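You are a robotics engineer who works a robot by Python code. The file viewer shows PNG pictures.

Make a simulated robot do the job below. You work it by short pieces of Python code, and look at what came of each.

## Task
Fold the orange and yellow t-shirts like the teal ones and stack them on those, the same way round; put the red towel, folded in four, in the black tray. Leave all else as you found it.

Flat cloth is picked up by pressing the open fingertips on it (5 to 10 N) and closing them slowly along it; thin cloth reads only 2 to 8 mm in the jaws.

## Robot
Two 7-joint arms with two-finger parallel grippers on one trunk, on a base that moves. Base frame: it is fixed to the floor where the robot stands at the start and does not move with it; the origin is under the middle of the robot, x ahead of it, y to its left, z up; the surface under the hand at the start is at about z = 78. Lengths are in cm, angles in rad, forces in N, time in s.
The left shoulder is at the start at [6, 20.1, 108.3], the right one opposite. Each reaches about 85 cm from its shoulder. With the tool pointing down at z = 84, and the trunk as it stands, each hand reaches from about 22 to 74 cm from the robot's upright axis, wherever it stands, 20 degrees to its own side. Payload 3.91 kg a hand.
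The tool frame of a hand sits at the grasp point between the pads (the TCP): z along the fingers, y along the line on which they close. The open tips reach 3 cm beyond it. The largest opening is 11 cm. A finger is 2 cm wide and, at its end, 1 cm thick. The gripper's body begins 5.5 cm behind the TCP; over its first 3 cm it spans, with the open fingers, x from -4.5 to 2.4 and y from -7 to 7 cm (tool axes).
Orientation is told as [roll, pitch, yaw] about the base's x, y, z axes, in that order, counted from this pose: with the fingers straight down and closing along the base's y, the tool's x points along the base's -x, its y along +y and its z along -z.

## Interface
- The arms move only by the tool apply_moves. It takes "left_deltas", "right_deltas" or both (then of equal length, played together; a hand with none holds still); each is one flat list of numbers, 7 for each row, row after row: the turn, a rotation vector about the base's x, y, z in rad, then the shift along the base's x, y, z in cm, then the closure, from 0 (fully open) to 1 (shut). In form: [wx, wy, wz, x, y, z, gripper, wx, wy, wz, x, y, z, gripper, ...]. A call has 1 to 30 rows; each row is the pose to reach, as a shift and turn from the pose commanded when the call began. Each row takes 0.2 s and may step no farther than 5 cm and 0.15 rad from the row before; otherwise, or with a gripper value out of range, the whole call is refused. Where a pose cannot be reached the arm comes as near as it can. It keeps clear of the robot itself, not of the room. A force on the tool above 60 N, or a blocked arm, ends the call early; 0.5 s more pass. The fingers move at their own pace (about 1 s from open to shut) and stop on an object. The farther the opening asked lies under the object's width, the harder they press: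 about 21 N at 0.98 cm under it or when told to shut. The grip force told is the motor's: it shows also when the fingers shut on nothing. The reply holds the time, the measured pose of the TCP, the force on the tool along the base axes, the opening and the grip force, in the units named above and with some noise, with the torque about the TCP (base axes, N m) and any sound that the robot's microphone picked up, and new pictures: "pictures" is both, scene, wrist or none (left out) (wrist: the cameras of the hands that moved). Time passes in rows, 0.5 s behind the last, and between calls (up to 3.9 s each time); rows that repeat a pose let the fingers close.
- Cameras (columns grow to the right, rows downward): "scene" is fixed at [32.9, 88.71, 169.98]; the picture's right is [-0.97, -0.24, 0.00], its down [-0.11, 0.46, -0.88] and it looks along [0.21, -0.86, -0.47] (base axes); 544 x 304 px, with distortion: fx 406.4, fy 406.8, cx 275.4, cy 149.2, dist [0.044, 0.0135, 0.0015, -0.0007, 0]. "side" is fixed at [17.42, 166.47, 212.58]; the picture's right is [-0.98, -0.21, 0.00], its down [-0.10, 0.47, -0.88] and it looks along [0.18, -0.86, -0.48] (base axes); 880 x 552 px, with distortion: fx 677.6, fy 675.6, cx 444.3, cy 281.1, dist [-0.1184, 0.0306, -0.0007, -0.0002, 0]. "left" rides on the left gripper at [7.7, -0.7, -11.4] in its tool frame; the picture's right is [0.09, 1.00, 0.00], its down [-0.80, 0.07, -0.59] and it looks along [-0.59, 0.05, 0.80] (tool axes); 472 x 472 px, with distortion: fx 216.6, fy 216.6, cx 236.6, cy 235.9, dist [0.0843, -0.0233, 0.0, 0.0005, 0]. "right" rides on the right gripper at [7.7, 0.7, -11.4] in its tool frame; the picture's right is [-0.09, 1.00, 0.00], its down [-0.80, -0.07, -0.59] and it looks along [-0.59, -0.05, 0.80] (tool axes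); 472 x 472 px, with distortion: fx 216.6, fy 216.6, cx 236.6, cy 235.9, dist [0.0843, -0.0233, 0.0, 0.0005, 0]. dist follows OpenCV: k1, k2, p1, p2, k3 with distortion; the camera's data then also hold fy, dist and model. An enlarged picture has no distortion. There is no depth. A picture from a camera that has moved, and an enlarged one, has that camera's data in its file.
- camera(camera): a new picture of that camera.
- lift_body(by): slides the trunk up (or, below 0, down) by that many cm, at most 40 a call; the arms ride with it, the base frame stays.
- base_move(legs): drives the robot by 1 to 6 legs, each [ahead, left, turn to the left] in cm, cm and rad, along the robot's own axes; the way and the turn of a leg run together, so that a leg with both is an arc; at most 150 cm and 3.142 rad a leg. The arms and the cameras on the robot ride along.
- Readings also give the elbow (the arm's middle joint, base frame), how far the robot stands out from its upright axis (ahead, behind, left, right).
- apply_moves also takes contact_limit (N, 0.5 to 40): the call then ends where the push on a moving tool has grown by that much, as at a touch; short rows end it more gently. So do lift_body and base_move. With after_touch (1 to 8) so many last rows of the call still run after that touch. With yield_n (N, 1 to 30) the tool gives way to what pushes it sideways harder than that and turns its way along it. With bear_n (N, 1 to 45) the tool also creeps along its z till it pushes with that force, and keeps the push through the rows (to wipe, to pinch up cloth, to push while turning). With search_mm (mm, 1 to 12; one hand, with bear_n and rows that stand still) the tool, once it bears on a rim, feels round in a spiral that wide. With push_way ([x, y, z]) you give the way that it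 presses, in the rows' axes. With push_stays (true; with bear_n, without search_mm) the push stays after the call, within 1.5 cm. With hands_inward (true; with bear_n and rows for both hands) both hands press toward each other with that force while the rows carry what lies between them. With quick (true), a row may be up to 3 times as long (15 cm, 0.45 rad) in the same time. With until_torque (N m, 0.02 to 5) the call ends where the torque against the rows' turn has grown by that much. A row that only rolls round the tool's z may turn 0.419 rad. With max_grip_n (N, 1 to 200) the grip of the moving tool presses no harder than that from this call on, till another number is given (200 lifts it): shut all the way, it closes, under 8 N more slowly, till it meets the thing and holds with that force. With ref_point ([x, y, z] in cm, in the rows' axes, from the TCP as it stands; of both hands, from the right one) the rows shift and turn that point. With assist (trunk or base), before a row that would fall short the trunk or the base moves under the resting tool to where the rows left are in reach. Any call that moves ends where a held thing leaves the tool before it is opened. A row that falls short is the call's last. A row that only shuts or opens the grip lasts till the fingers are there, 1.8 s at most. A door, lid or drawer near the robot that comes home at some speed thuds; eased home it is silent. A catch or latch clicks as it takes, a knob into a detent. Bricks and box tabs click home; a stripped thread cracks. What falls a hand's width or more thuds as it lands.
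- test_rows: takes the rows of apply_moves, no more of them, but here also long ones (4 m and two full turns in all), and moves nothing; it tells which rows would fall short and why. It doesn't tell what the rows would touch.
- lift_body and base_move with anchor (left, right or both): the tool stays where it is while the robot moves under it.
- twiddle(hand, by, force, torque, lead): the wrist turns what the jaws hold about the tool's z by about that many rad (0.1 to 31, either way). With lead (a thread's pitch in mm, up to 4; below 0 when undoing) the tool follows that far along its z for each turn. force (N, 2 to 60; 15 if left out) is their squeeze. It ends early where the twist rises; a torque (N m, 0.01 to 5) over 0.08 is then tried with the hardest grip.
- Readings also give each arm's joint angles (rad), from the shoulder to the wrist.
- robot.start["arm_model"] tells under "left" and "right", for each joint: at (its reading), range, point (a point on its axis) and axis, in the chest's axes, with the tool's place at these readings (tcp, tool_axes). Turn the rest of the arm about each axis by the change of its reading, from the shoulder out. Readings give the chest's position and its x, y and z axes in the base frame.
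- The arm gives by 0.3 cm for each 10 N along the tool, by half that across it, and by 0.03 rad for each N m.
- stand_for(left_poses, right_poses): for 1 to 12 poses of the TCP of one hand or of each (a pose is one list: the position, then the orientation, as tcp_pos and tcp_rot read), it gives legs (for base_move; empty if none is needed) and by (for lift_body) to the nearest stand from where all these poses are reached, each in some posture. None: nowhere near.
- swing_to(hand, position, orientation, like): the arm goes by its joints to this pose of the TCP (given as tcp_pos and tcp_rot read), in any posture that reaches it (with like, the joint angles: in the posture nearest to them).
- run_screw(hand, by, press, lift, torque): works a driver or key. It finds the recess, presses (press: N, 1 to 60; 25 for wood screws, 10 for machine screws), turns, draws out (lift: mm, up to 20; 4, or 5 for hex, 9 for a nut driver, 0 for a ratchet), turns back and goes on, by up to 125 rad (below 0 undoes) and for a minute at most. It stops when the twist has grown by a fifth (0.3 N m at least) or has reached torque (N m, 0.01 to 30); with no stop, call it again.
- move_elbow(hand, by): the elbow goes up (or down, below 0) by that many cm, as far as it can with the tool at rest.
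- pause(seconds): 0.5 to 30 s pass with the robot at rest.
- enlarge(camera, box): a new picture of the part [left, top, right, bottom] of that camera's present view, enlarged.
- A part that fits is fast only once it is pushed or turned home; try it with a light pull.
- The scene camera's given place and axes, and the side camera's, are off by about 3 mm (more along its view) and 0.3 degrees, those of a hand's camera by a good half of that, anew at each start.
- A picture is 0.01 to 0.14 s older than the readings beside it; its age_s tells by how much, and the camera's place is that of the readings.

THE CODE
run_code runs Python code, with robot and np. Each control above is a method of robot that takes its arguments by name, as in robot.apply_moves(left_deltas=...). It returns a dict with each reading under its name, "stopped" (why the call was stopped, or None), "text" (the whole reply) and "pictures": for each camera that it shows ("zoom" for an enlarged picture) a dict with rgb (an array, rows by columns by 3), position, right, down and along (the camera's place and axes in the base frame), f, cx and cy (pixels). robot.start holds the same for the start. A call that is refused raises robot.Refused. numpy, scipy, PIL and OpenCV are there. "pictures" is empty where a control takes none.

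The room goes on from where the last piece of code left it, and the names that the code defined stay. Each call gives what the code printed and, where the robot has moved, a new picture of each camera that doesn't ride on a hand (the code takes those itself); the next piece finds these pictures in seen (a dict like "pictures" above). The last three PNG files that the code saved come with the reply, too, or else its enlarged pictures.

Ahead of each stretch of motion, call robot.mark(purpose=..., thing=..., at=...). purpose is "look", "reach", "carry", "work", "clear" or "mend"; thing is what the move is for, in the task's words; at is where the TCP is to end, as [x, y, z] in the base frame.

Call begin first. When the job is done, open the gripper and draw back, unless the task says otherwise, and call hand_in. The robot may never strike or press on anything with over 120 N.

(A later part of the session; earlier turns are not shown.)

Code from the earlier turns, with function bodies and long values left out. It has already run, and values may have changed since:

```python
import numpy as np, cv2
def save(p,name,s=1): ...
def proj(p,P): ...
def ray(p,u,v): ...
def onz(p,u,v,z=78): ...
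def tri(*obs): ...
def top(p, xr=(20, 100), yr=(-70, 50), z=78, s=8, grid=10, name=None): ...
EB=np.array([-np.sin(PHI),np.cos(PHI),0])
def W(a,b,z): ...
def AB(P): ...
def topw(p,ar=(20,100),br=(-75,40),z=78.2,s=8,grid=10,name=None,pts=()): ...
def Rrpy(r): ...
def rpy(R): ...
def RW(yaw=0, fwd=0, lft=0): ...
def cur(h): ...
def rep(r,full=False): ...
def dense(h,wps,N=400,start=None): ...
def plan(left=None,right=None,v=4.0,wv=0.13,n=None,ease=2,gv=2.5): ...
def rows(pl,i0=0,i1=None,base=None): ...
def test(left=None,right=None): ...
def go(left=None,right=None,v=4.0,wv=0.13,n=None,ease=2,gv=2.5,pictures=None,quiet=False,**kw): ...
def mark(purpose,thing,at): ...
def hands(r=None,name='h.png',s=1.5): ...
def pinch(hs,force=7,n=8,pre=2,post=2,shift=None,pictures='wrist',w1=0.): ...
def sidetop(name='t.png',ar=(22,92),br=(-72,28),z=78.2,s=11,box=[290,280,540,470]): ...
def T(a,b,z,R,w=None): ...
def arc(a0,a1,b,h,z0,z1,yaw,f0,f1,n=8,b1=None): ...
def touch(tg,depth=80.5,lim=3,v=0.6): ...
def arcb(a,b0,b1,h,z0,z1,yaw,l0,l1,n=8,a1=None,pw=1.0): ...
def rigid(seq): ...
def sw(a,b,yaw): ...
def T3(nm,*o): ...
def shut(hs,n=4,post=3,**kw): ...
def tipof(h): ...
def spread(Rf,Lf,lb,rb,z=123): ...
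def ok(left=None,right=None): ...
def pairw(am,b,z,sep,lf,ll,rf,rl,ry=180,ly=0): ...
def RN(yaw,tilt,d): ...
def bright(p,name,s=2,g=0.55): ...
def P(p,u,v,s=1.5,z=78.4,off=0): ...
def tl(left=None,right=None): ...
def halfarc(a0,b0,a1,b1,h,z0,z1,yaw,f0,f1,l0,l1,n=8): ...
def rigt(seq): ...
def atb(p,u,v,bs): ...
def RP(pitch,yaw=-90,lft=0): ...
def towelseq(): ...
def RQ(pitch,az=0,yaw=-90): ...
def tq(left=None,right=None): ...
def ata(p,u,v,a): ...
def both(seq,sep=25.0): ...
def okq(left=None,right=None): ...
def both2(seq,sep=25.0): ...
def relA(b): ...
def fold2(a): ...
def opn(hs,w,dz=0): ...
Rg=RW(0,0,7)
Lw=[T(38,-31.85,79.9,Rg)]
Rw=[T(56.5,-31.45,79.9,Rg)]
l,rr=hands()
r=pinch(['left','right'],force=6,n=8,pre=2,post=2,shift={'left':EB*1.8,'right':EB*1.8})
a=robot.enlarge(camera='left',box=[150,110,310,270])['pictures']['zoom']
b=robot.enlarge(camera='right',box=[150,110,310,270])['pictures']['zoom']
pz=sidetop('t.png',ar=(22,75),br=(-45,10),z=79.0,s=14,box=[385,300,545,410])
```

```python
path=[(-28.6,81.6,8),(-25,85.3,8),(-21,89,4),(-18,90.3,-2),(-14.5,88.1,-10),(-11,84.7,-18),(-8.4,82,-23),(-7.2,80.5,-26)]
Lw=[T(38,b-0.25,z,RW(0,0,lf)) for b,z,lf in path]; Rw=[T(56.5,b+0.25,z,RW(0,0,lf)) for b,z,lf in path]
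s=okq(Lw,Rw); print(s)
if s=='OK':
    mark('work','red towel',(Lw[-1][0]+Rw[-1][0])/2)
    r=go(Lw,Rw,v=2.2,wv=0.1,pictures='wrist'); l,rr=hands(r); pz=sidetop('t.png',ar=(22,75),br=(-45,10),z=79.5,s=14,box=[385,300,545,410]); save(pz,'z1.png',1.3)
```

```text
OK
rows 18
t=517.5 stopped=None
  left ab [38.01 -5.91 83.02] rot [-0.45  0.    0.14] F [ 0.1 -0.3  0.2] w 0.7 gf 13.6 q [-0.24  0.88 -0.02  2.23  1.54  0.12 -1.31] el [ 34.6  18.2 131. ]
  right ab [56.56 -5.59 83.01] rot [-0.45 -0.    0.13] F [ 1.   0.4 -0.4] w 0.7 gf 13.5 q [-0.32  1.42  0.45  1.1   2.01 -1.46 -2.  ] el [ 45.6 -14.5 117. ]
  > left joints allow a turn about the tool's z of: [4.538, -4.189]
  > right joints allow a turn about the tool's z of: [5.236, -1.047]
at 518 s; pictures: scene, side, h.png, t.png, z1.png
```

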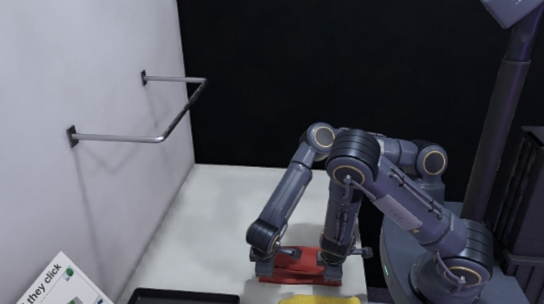

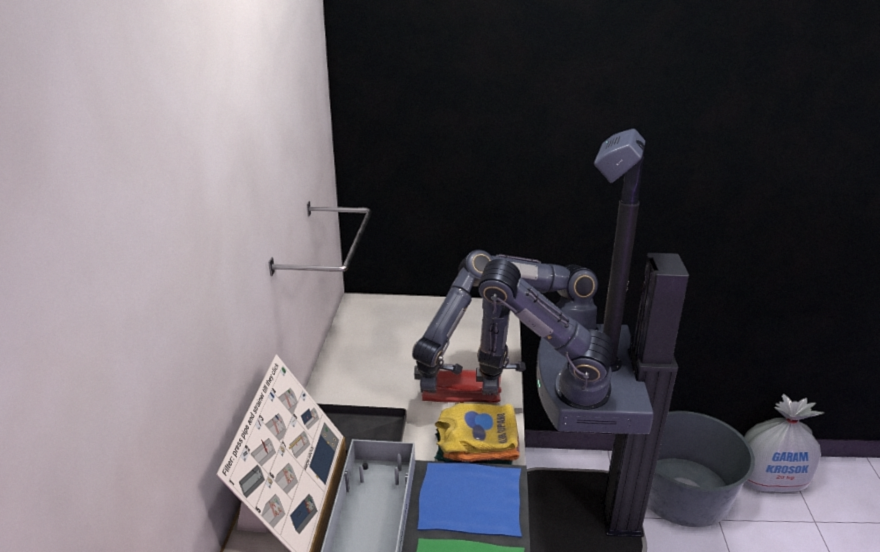

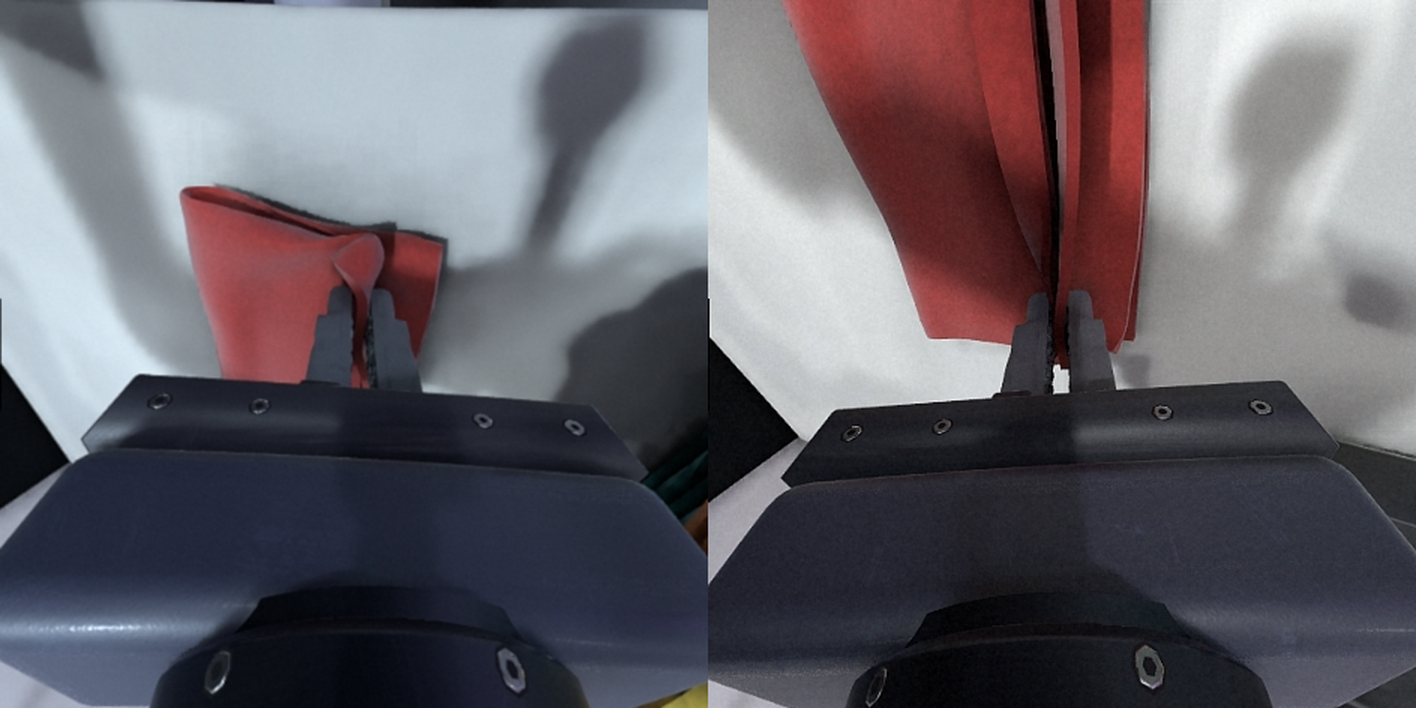

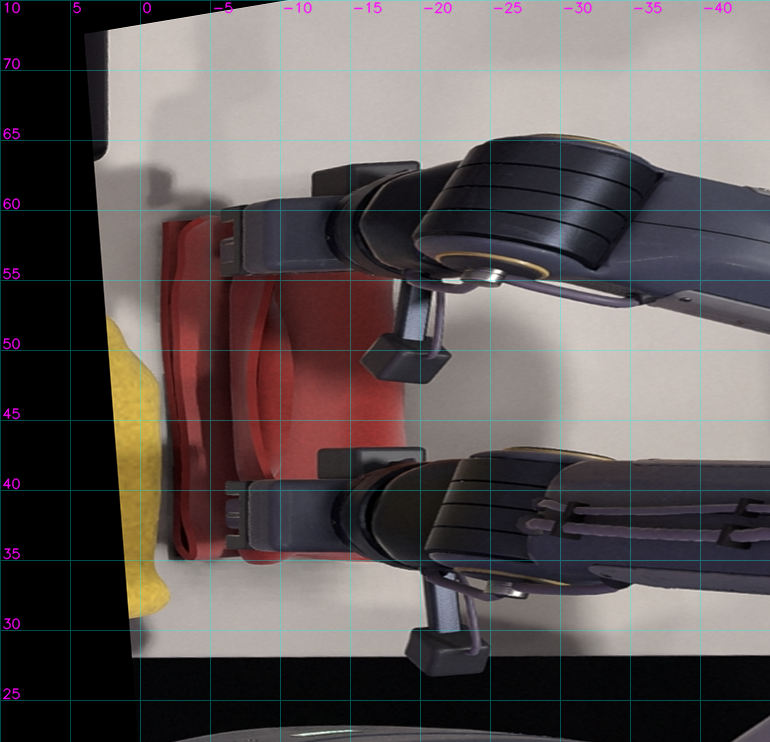

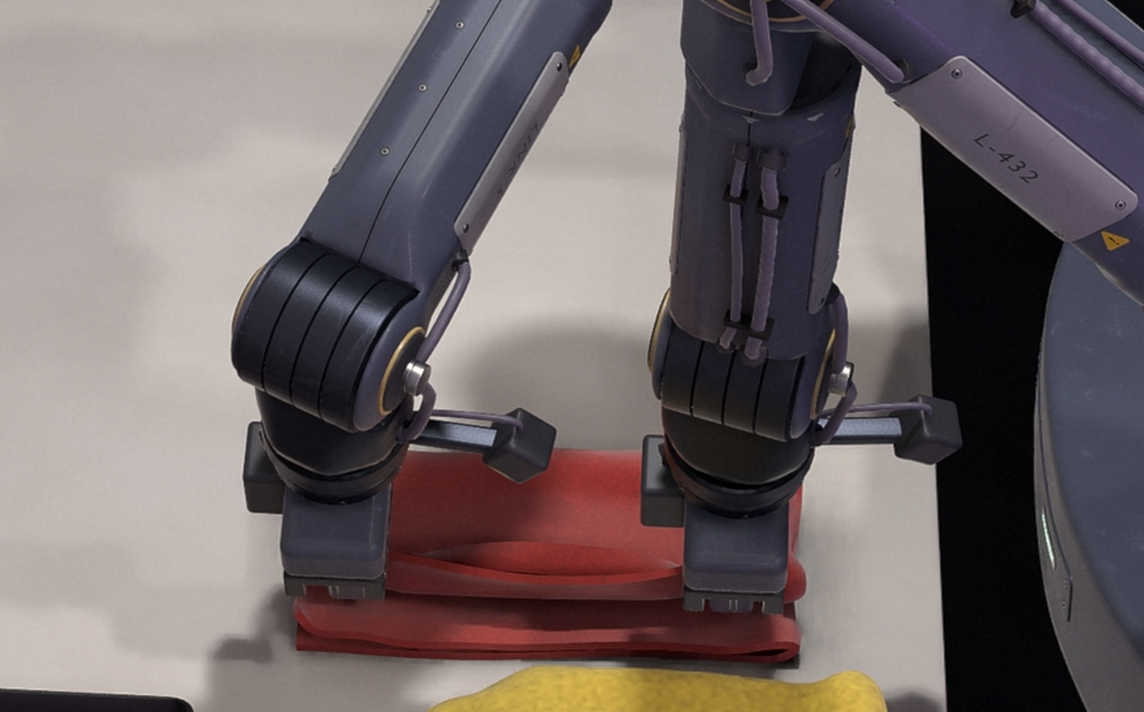

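```python
print('near fold',P(l,181,195,z=79.4),'near lower corner',P(l,443,242,z=79),'far fold',P(rr,927,337,z=79.4,off=708),P(rr,885,215,z=79.4,off=708),P(rr,790,20,z=79.4,off=708),'far lower',P(rr,1135,338,z=78.6,off=708),P(rr,1148,100,z=78.6,off=708))
print(tipof('left'),tipof('right'))
# outer layer edge
for u,v in [(970,0),(985,100),(1005,190)]:
    print([P(rr,u,v,z=z,off=708).tolist() for z in (80.5,81.5,82.5,83.5)])
for u,v in [(520,542),(460,545),(420,552)]:
    print('side',[AB(onz(pz,u/1.3,v/1.3,z)).round(1).tolist() for z in (80.5,81.5,82.5,83.5)])
a=robot.enlarge(camera='left',box=[100,100,320,280])['pictures']['zoom']; b=robot.enlarge(camera='right',box=[100,0,340,260])['pictures']['zoom']
save(np.hstack([a['rgb'],b['rgb']]),'h.png',1.5)
z4=robot.enlarge(camera='scene',box=[250,230,350,295])['pictures']['zoom']; save(z4,'z2.png',2)
z3=robot.enlarge(camera='side',box=[415,355,510,412])['pictures']['zoom']; save(z3,'z1.png',1.3)
```

```text
near fold [ 35.1 -18.6  79.4] near lower corner [34.4 -4.  79. ] far fold [ 61.5 -19.   79.4] [ 53.  -18.2  79.4] [ 45.3 -19.1  79.4] far lower [58.9 -3.6 78.6] [49.1 -3.6 78.6]
[38.01 -7.21 80.32] [56.57 -6.9  80.31]
[[46.3, -8.9, 80.5], [46.5, -8.2, 81.5], [46.7, -7.4, 82.5], [46.9, -6.7, 83.5]]
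[[48.6, -9.0, 80.5], [48.6, -8.3, 81.5], [48.7, -7.6, 82.5], [48.7, -6.8, 83.5]]
[[51.4, -8.9, 80.5], [51.2, -8.1, 81.5], [51.0, -7.4, 82.5], [50.8, -6.7, 83.5]]
side [[48.8, -9.6, 80.5], [48.7, -8.3, 81.5], [48.7, -7.0, 82.5], [48.6, -5.7, 83.5]]
side [[51.8, -9.1, 80.5], [51.7, -7.8, 81.5], [51.6, -6.5, 82.5], [51.5, -5.2, 83.5]]
side [[53.7, -8.4, 80.5], [53.6, -7.1, 81.5], [53.5, -5.8, 82.5], [53.4, -4.5, 83.5]]
at 518 s; pictures: h.png, z2.png, z1.png
```

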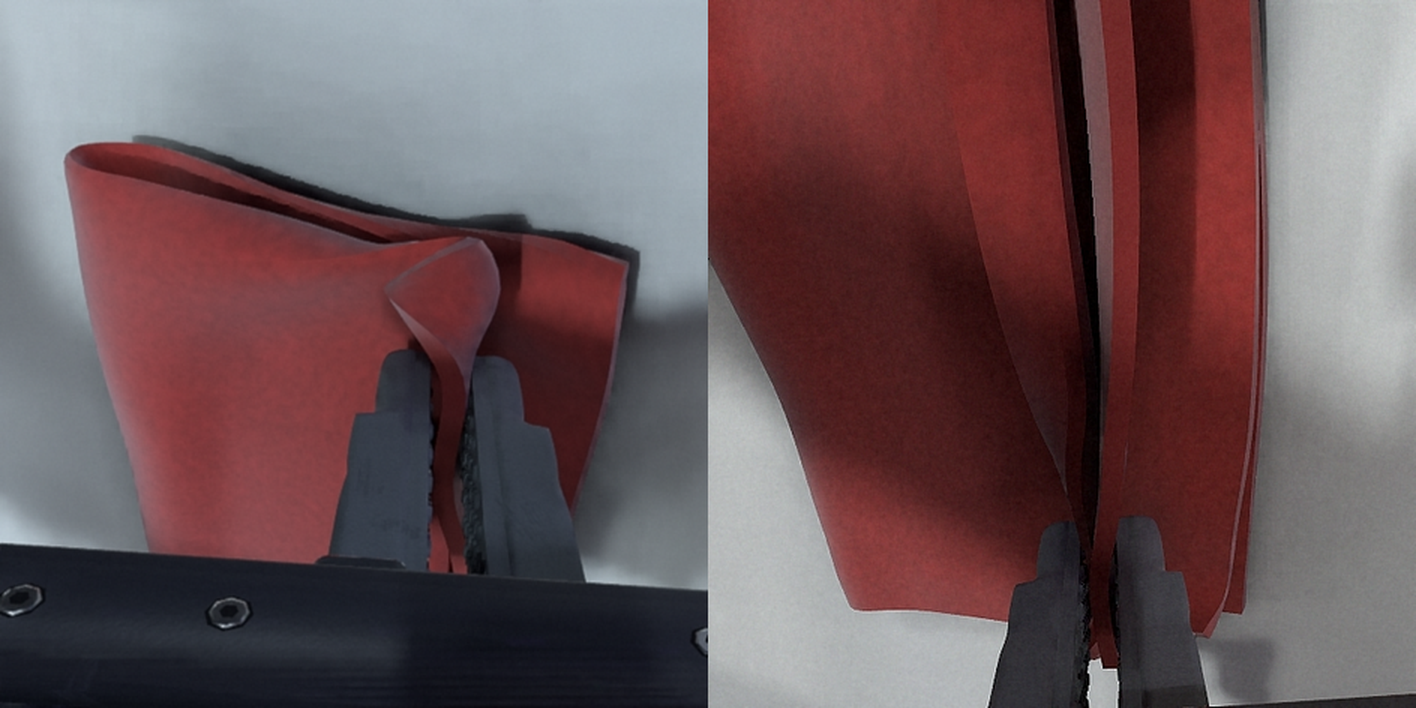

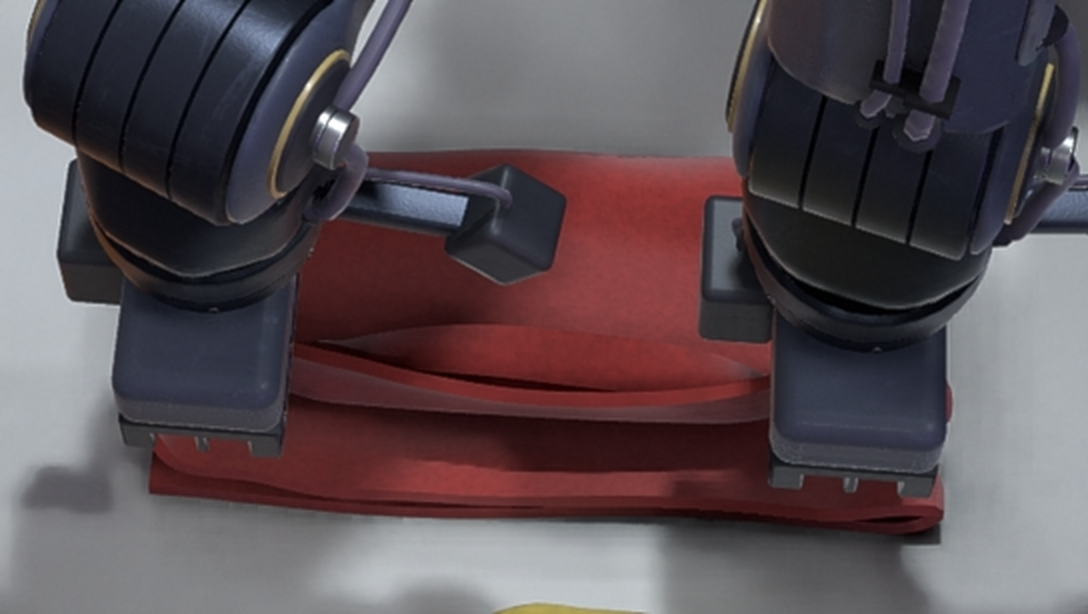

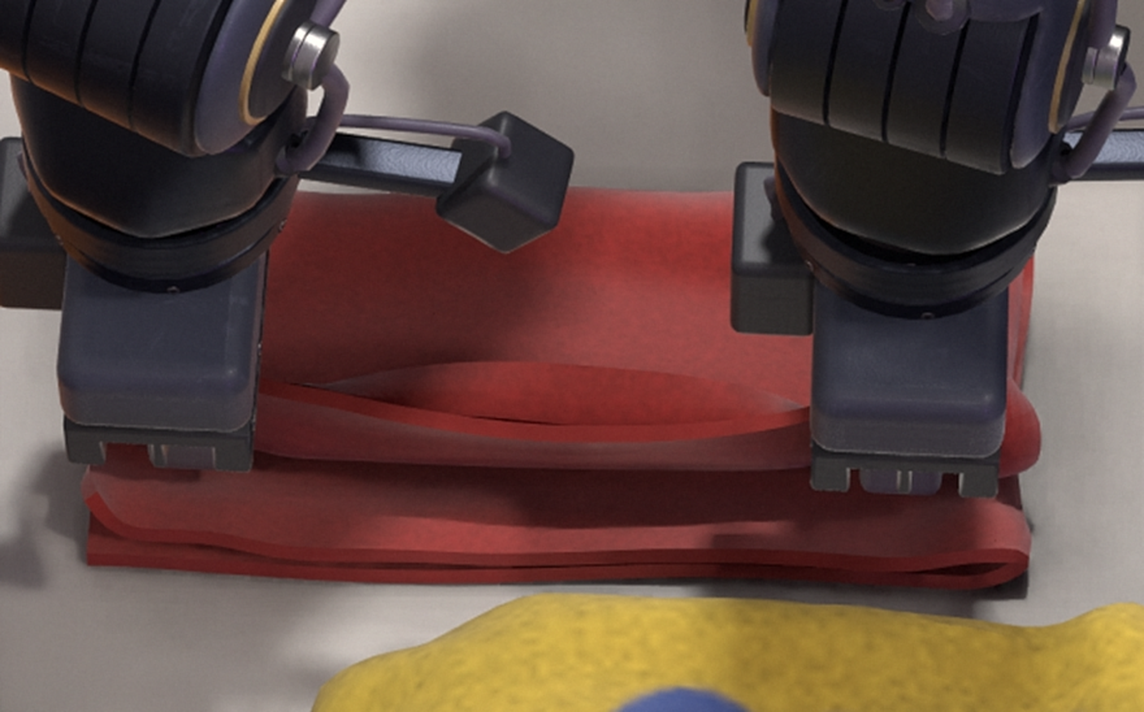

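```python
def relB(a,b): return [T(a,b+0.3,80.8,RW(0,0,-26),2.4),T(a,b+2.3,81.0,RW(0,0,-17),2.5),T(a,b+4.6,81.6,RW(0,0,-6),2.6)]
for yw in (90,-90):
    Lw=relB(38,-7.3)+[T(38,-2.8,85,RW(yw*0.1,2,0),3.2),T(37.5,-6,86.5,RW(yw*0.55,8,0),4.4),T(36.5,-11.1,84.5,RW(yw,15,0),5.0)]
    Rw=relB(56.5,-6.95)+[T(56.5,-3,85.5,RW(0,0,0),3.2),T(55,-17,91,RW(0,0,0),4.4),T(50,-38,95,RW(0,0,0),5.0)]
    print(yw,okq(Lw,Rw))
    carry=[T(36.5,-11.1,79,RW(yw,15)),T(46,-11,90,RP(25,yw)),T(58,-9,104,RP(30,yw)),T(72,5,107,RP(42,yw)),T(88,14,104,RP(52,yw)),T(88,14,100,RP(52,yw)),T(78,14,91,RP(45,yw)),T(68.5,14,81,RP(38,yw))]
    print(tq(Lw+carry,Rw+[Rw[-1]]*len(carry)))
```

```text
90 OK
every row is in reach
-90 OK
every row is in reach
at 518 s; pictures: scene, side
```

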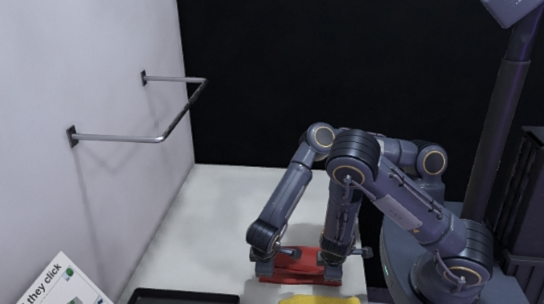

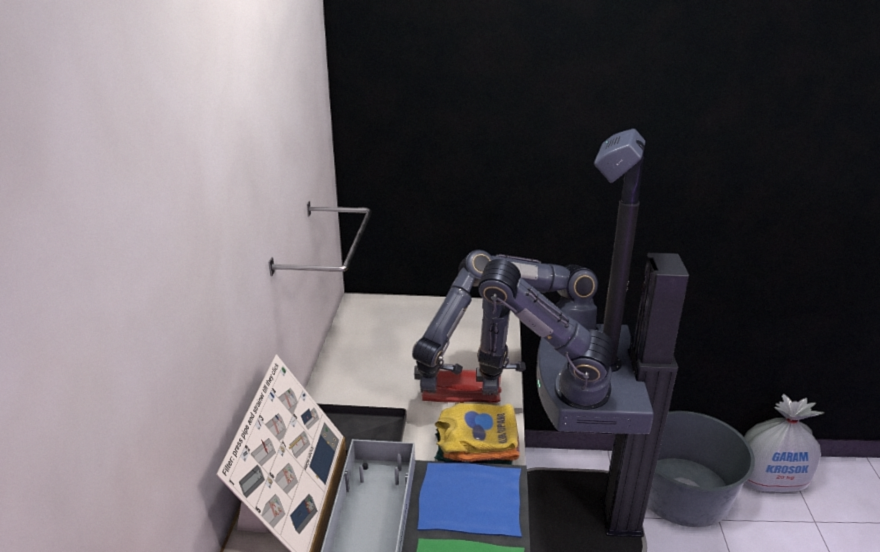

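```python
Lw=relB(38,-7.3)+[T(38,-2.8,85.5,RW(9,2,0),3.2)]
Rw=relB(56.5,-6.95)+[T(56.5,-3,86,RW(0,0,0),3.2)]
mark('clear','red towel',(Lw[-1][0]+Rw[-1][0])/2)
opn(['left','right'],1.8)
r=go(Lw,Rw,v=1.8,wv=0.12,ease=1,pictures='wrist'); l,rr=hands(r)
z3=robot.enlarge(camera='side',box=[415,355,510,412])['pictures']['zoom']; save(z3,'z1.png',1.3)
```

```text
rows 7
t=520.9 stopped=None
  left ab [37.84 -2.93 88.55] rot [-0.01 -0.03  0.29] F [-0.4  0.2 -0.2] w 3.1 gf 0.1 q [-1.25  0.98 -0.91  2.21  0.87  0.55 -0.11] el [ 21.1  -4.1 135.2]
  right ab [56.48 -3.13 89.01] rot [-0.01  0.    0.13] F [ 1.   0.8 -0.8] w 3.17 gf 0.0 q [-0.12  1.22  0.67  1.31  2.1  -1.21 -2.04] el [ 46.5 -22.8 120.9]
  > left joints allow a turn about the tool's z of: [4.712, -3.491]
  > right joints allow a turn about the tool's z of: [5.411, -1.047]
at 521 s; pictures: scene, side, h.png, z1.png
```

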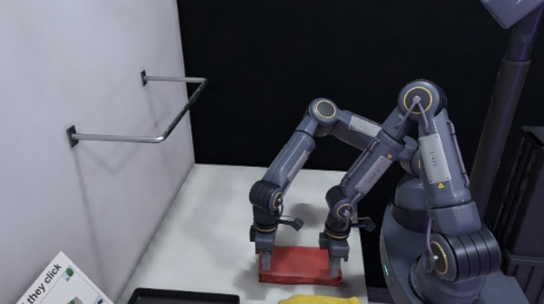

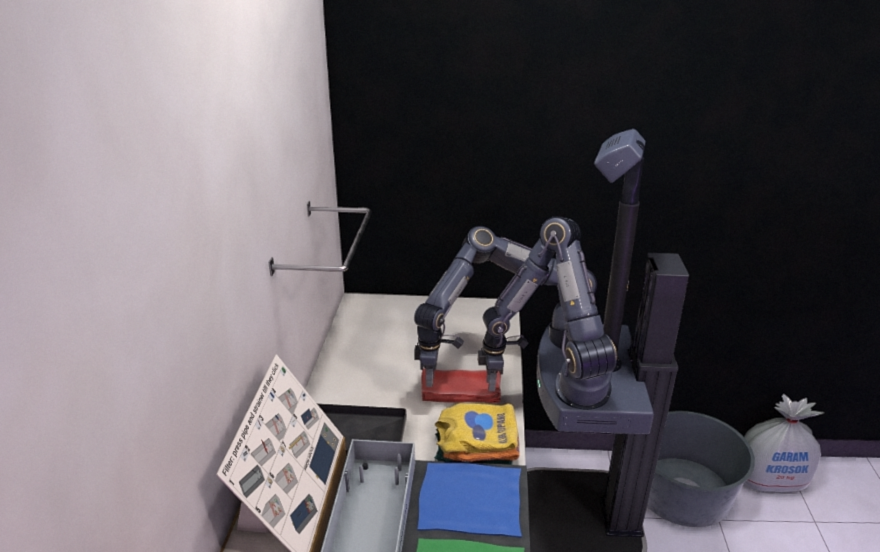

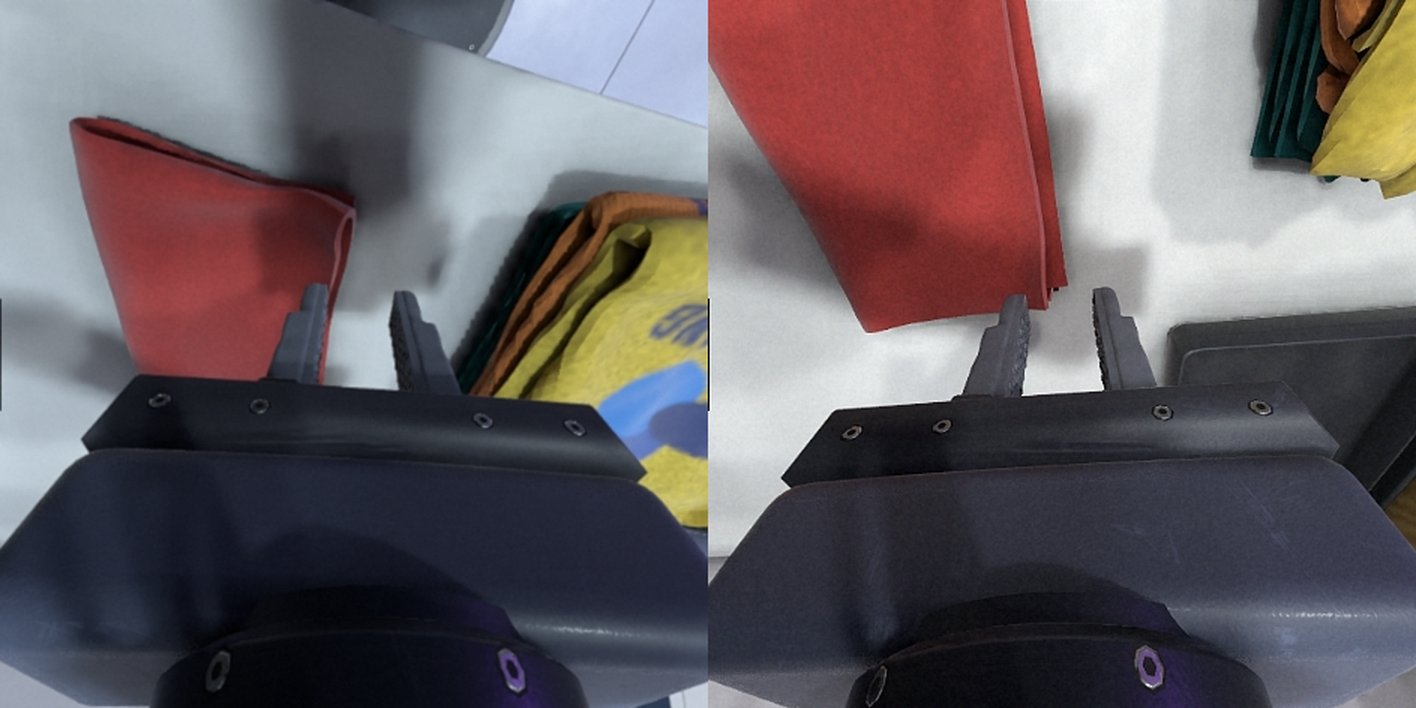

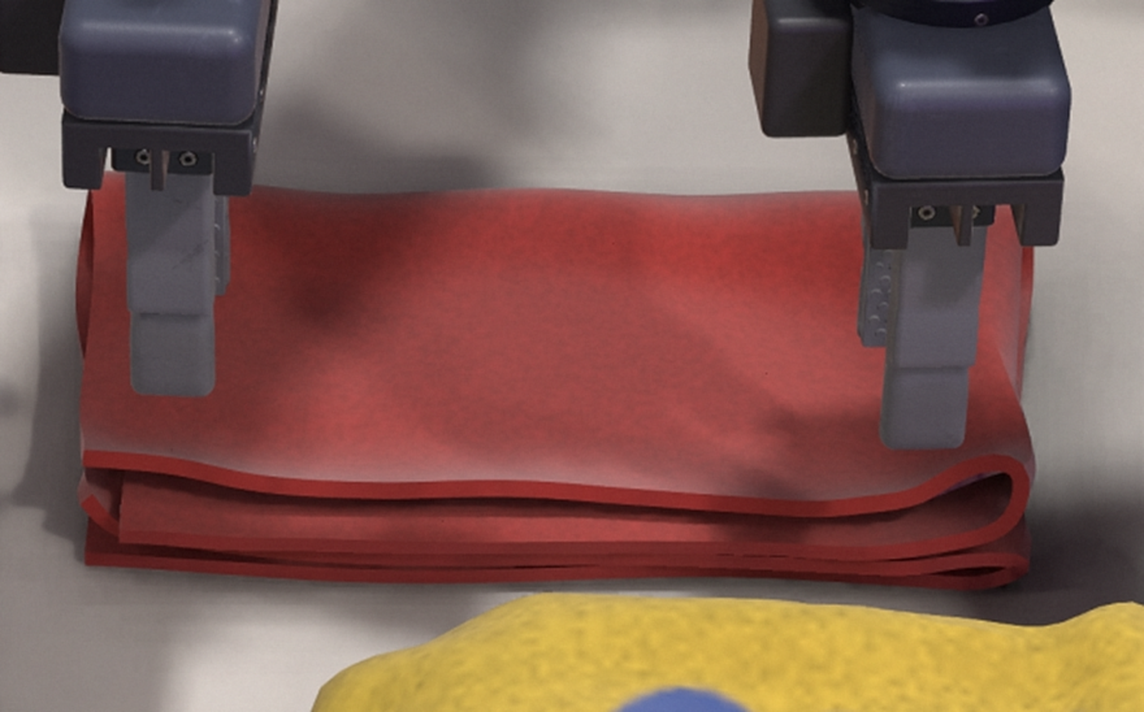

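```python
rr0=rr; l0=l
Lw=[T(37.5,-6,86.8,RW(50,8,0),4.4),T(36.5,-11.1,84.5,RW(90,15,0),5.2)]
Rw=[T(55,-17,91,RW(0,0,0),5),T(50,-38,95,RW(0,0,0),8.0)]
s=okq(Lw,Rw); print(s)
if s=='OK':
    mark('reach','red towel',Lw[-1][0])
    r=go(Lw,Rw,v=4,wv=0.14,pictures='wrist'); l,rr=hands(r)
    pz=sidetop('t.png',ar=(25,100),br=(-25,32),z=80,s=12,box=[290,340,530,490]); save(pz,'z1.png',1.4)
```

```text
OK
rows 13
t=525.7 stopped=None
  left ab [ 35.76 -11.03  87.41] rot [-0.25 -0.    1.71] F [-0.3  0.  -0.1] w 5.1 gf 0.1 q [-1.62  1.21 -0.92  2.2   1.24  0.48  1.36] el [ 11.7 -12.4 130.6]
  right ab [ 49.96 -37.97  97.95] rot [0.01 0.   0.14] F [ 0.7  0.3 -0.6] w 8.11 gf 0.2 q [ 0.77  0.54  0.84  1.79  2.31 -1.13 -2.71] el [ 30.6 -46.1 131.7]
  > left joints allow a turn about the tool's z of: [6.283, 0.0]
  > right joints allow a turn about the tool's z of: [6.109, -0.349]
at 526 s; pictures: scene, side, h.png, t.png, z1.png
```

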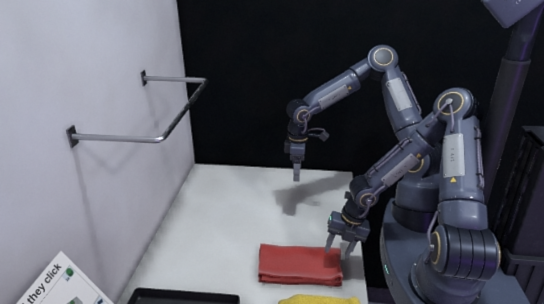

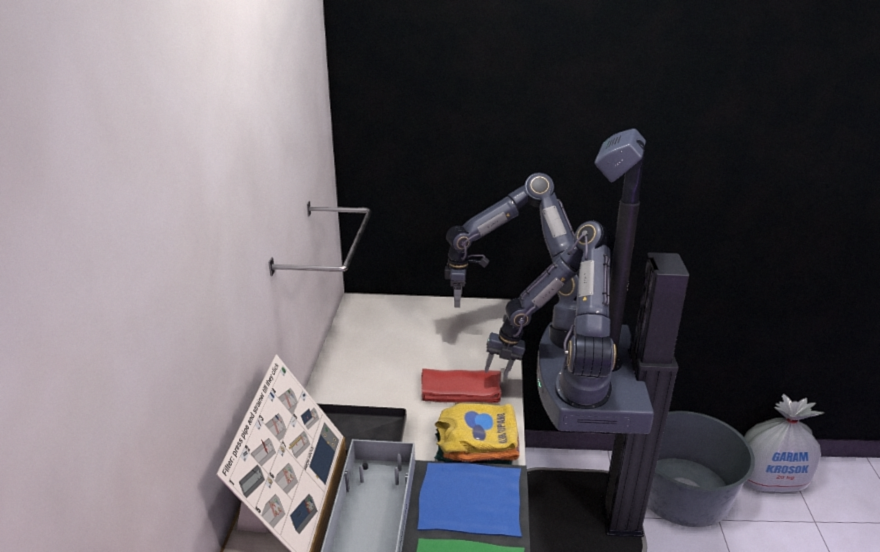

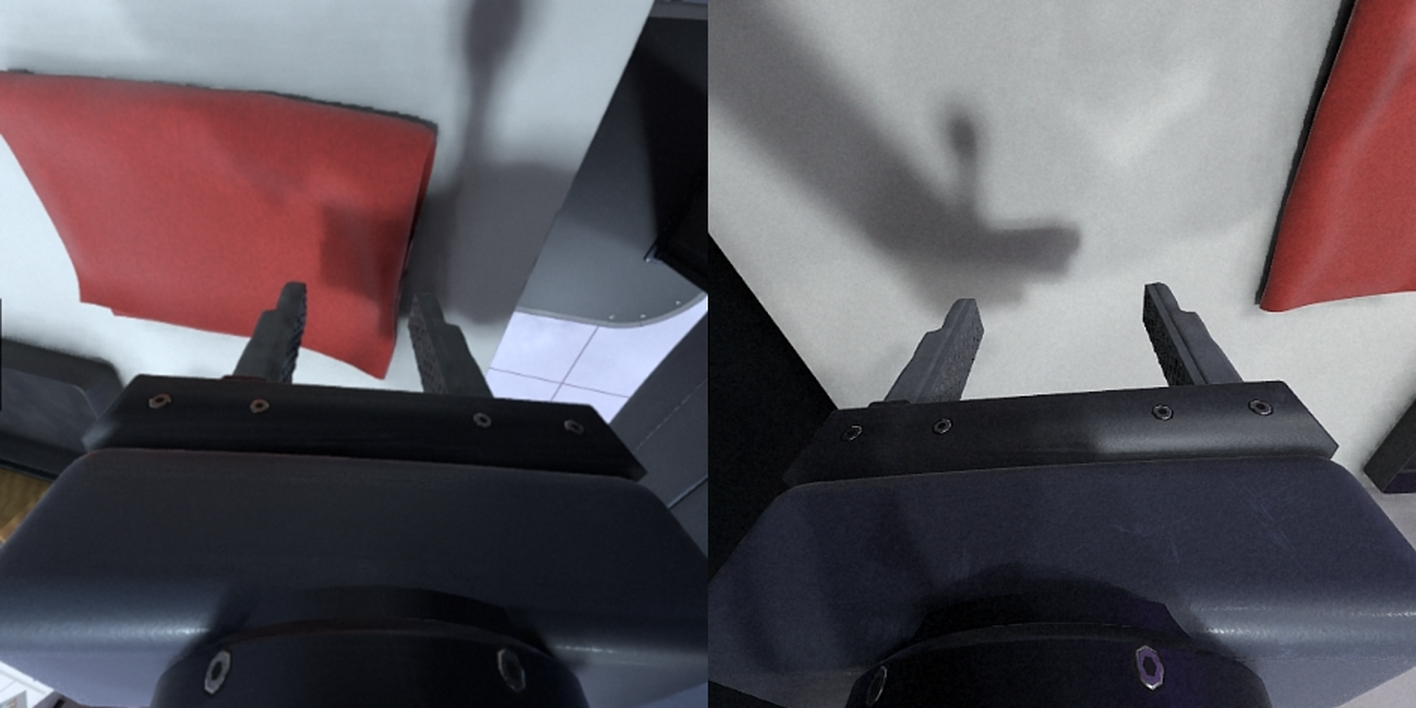

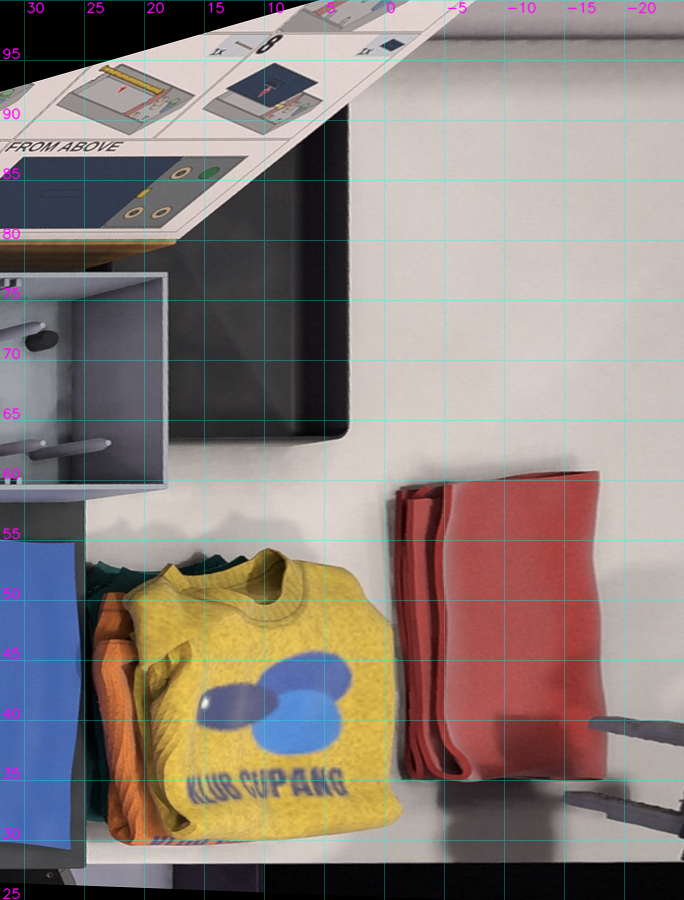

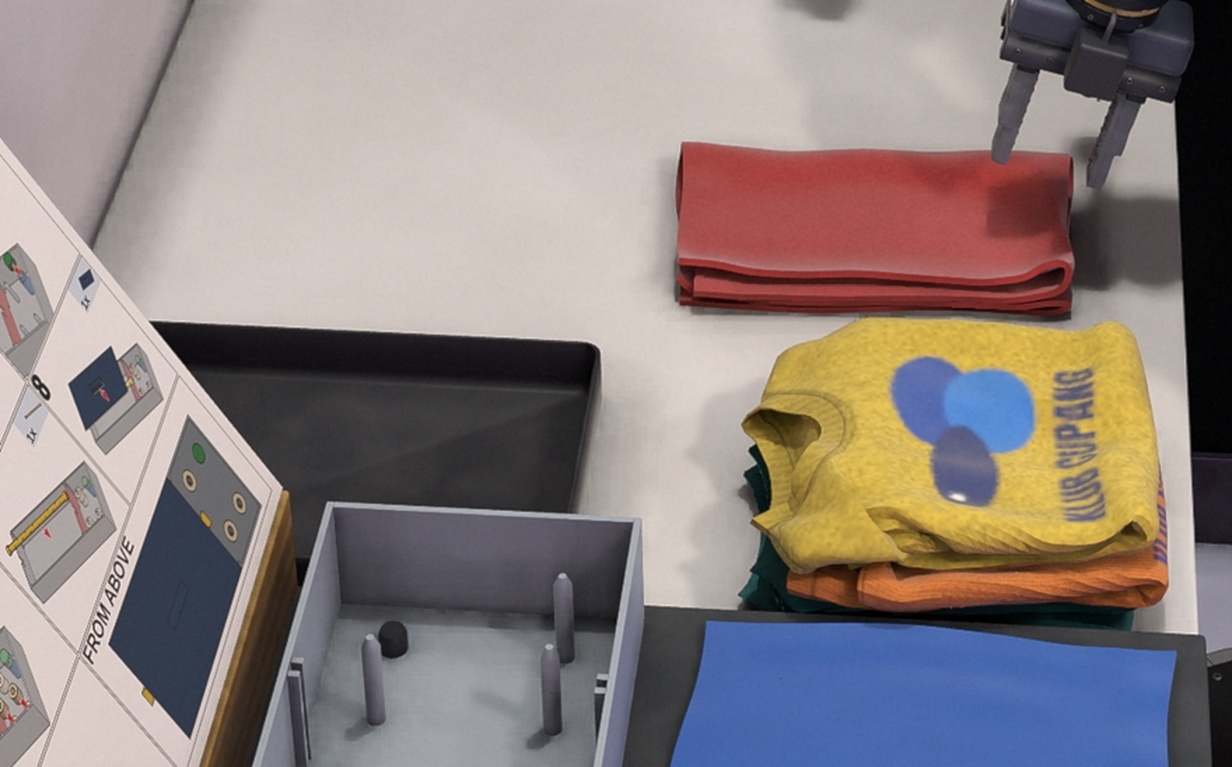

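```python
print('near end',[P(l,u,v,z=z).tolist() for u,v,z in [(436,130,79.3),(420,190,80),(407,250,80),(396,320,80),(385,378,81)]])
print('near end z79',[P(l,u,v,z=79).tolist() for u,v in [(425,190),(412,250),(401,300)]])
z4=robot.enlarge(camera='scene',box=[115,250,255,304])['pictures']['zoom']; save(z4,'z2.png',2.4)
print(z4['rgb'].shape)
save(rr0,'z1.png',2.5)
zl=robot.enlarge(camera='left',box=[0,190,130,340])['pictures']['zoom']; save(zl,'h.png',2)
```

```text
near end [[34.5, -18.1, 79.3], [34.6, -15.7, 80.0], [34.7, -12.7, 80.0], [34.6, -8.2, 80.0], [34.5, -4.1, 81.0]]
near end z79 [[34.4, -15.6, 79.0], [34.5, -12.5, 79.0], [34.6, -9.2, 79.0]]
(307, 544, 3)
at 526 s; pictures: z2.png, z1.png, h.png
```

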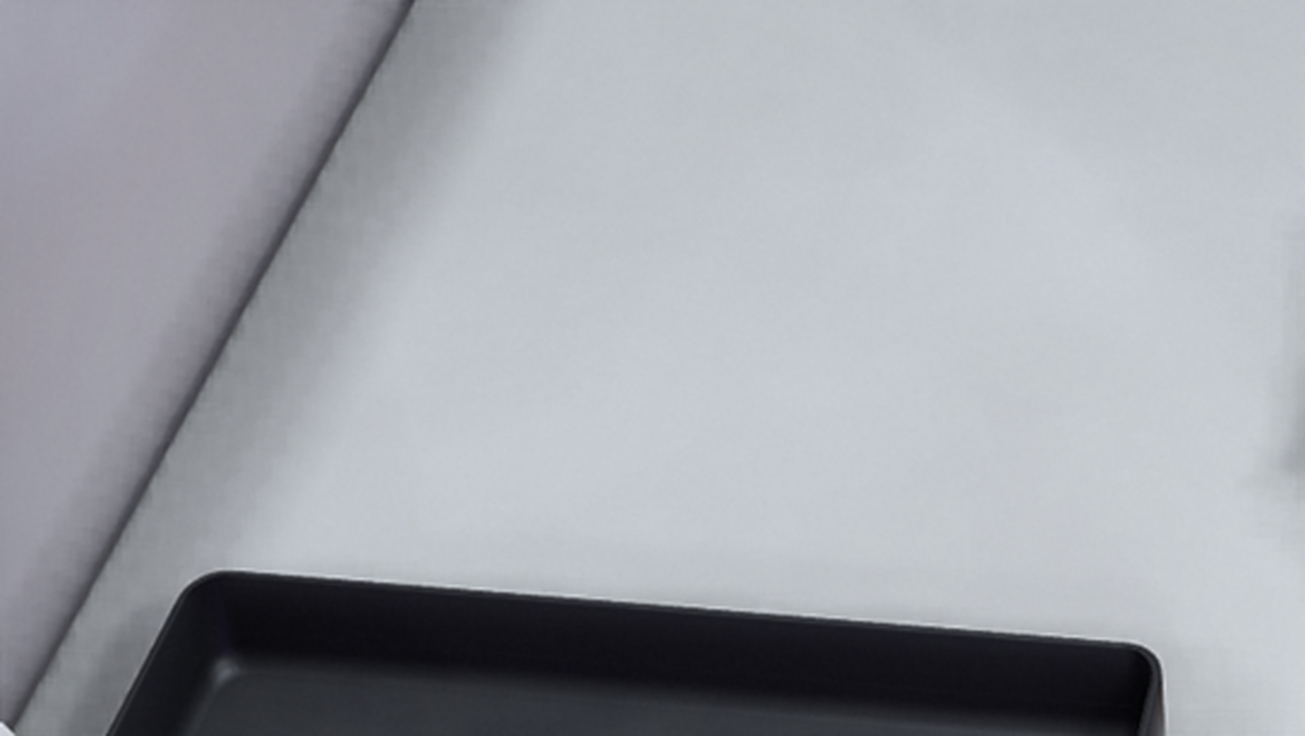

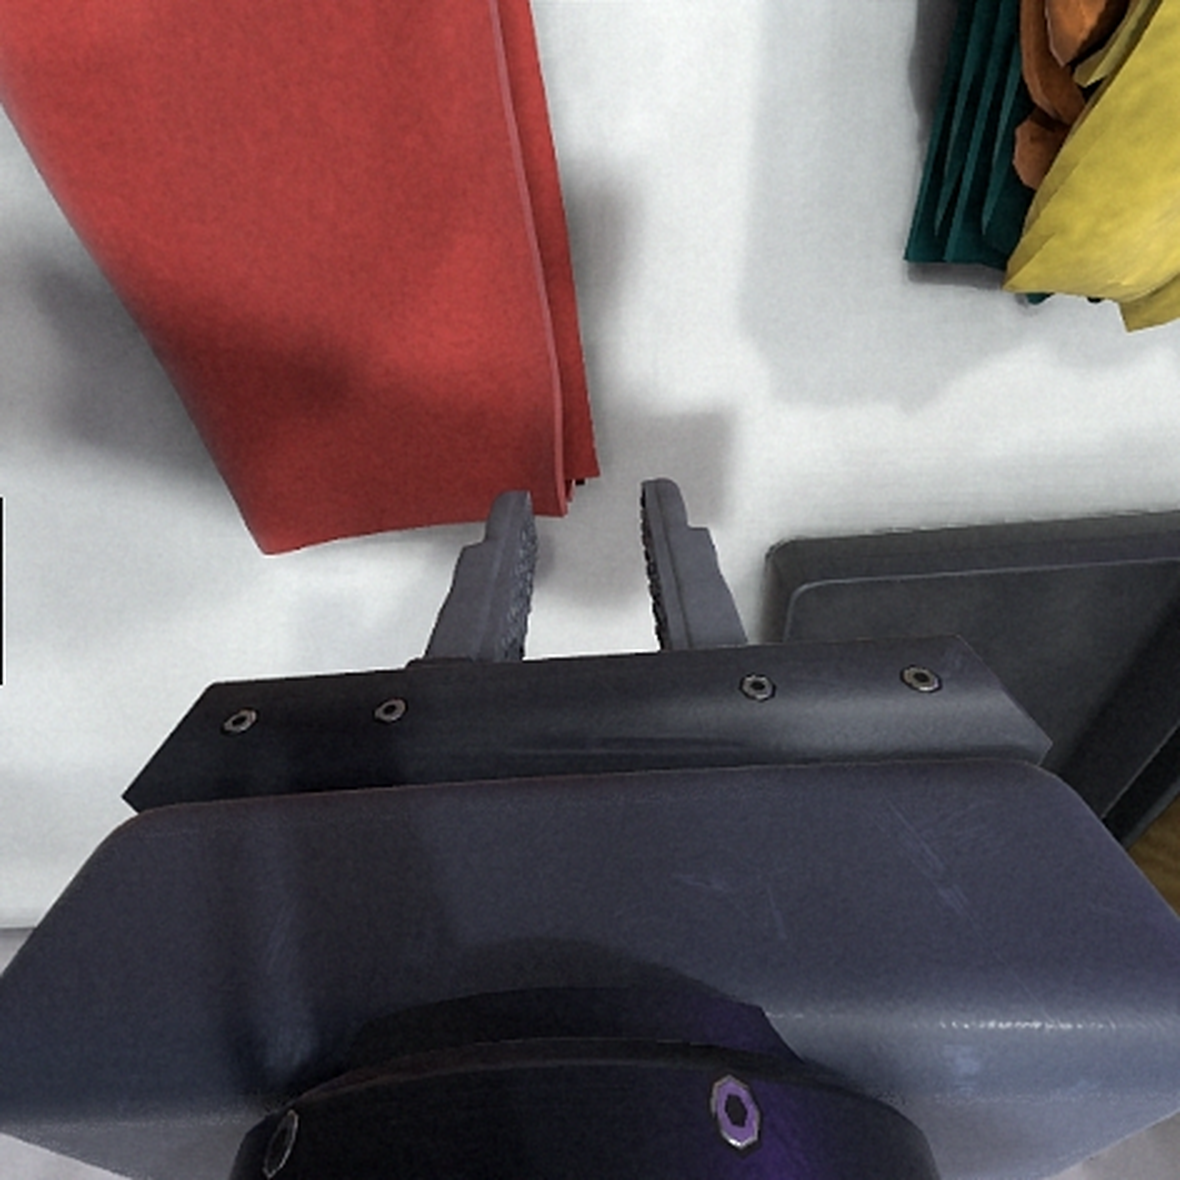

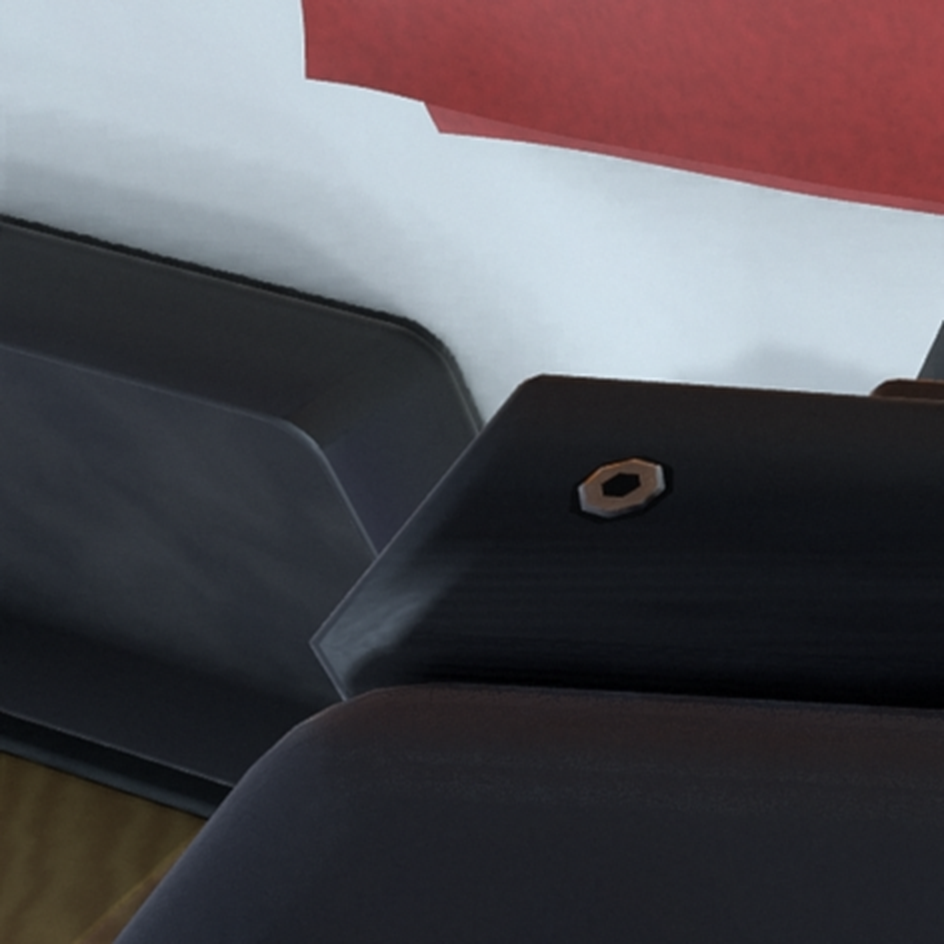

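```python
T3('near right rim corner',(zl,305/2,430/2),(rr0,800/2.5,587/2.5),(z4,1152/2.4,651/2.4),(pz,594/1.4,347/1.4))
for zr in (81.0,81.5):
    print(zr,'scene right side',[P(z4,u,v,s=2.4,z=zr).tolist() for u,v in [(230,571),(700,607),(1130,642)]])
    print(' scene far side',[P(z4,u,v,s=2.4,z=zr).tolist() for u,v in [(178,597),(108,735)]])
    print(' scene near side',[P(z4,u,v,s=2.4,z=zr).tolist() for u,v in [(1158,670),(1143,735)]])
    print(' left right side',[P(zl,u,v,s=2,z=zr).tolist() for u,v in [(0,347),(270,418)]],'left side',[P(zl,u,v,s=2,z=zr).tolist() for u,v in [(0,710),(235,785)]],'near',[P(zl,u,v,s=2,z=zr).tolist() for u,v in [(325,455),(378,550)]])
    print(' rr0 near',[P(rr0,u,v,s=2.5,z=zr).tolist() for u,v in [(815,581),(1180,558)]],'right',[P(rr0,u,v,s=2.5,z=zr).tolist() for u,v in [(785,635)]],'left',[P(rr0,u,v,s=2.5,z=zr).tolist() for u,v in [(1180,742),(1112,832)]])
print('base',[P(zl,u,v,s=2,z=78.1).tolist() for u,v in [(0,220),(400,322),(478,428)]],[P(rr0,u,v,s=2.5,z=78.1).tolist() for u,v in [(790,541),(1180,512),(762,635)]])
```

```text
near right rim corner [63.22  5.12 81.51] [0.37 0.07 0.34 0.36]
81.0 scene right side [[91.5, 4.2, 81.0], [77.0, 4.1, 81.0], [63.9, 4.0, 81.0]]
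 scene far side [[92.7, 5.3, 81.0], [92.6, 10.5, 81.0]]
 scene near side [[62.9, 4.9, 81.0], [62.9, 7.3, 81.0]]
 left right side [[72.3, 5.7, 81.0], [64.4, 5.6, 81.0]] left side [[85.0, 25.3, 81.0], [75.4, 25.2, 81.0]] near [[63.3, 6.4, 81.0], [63.2, 9.7, 81.0]]
 rr0 near [[63.4, 5.9, 81.0], [63.5, 19.8, 81.0]] right [[66.4, 5.1, 81.0]] left [[75.3, 25.5, 81.0], [83.8, 25.9, 81.0]]
81.5 scene right side [[91.2, 4.6, 81.5], [76.8, 4.5, 81.5], [63.8, 4.4, 81.5]]
 scene far side [[92.4, 5.8, 81.5], [92.3, 10.9, 81.5]]
 scene near side [[62.8, 5.4, 81.5], [62.8, 7.8, 81.5]]
 left right side [[71.2, 5.0, 81.5], [63.5, 4.9, 81.5]] left side [[83.6, 24.1, 81.5], [74.2, 24.0, 81.5]] near [[62.4, 5.7, 81.5], [62.3, 8.8, 81.5]]
 rr0 near [[63.0, 5.7, 81.5], [63.1, 19.2, 81.5]] right [[66.0, 4.9, 81.5]] left [[74.6, 24.8, 81.5], [82.9, 25.2, 81.5]]
base [[75.4, 4.6, 78.1], [63.2, 4.5, 78.1], [62.2, 7.7, 78.1]] [[63.1, 5.7, 78.1], [63.2, 21.9, 78.1], [69.0, 5.0, 78.1]]
at 526 s; pictures: none, as the robot has not moved
```

```python
for th in (22,26,30):
    print(th,tq([T(36.6,-11.1,79,RW(90,15)),T(38.4,-11.1,79.3,RW(90,th))]))
Rg=RW(90,15)
Lw=[T(36.6,-11.1,80.6,Rg)]
mark('reach','red towel',T(36.6,-11.1,79.0,Rg)[0])
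go(Lw,None,v=1.5,ease=0,quiet=True)
tc=AB(T(36.6,-11.1,78.7,Rg)[0])
r=touch(dict(left=tuple(tc)),lim=3.5,v=0.5)
print(tipof('left'),r['left_contact_force'])
a=robot.enlarge(camera='left',box=[130,90,350,290])['pictures']['zoom']; save(a,'h.png',1.8)
z3=robot.enlarge(camera='side',box=[450,350,540,410])['pictures']['zoom']; save(z3,'z1.png',1.2)
```

```text
22 every row is in reach
26 every row is in reach
30 every row is in reach
rows 4
t=528.4 stopped=stopped in row 4 (left hand): the force on the tool changed by as much as was asked; the commanded pose now lies on the row's line, as far along as the tool got
  left ab [ 35.84 -11.03  81.83] rot [-0.26 -0.    1.71] F [0.2 0.1 1.9] w 5.09 gf 0.1 q [-1.46  1.29 -0.71  2.17  1.57  0.29  1.07] el [ 17.  -13.1 128.5]
  right ab [ 49.97 -37.93  97.96] rot [0.01 0.   0.14] F [ 1.2  0.4 -0.7] w 8.11 gf 0.1 q [ 0.76  0.54  0.84  1.79  2.31 -1.13 -2.71] el [ 30.5 -46.1 131.6]
  > left joints allow a turn about the tool's z of: [0.873, -3.316]
  > stopped in row 4 (left hand): the force on the tool changed by as much as was asked; the commanded pose now lies on the row's line, as far along as the tool got
[ 36.62 -11.03  78.93] [0.2, 0.1, 1.9]
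at 528 s; pictures: scene, side, h.png, z1.png
```

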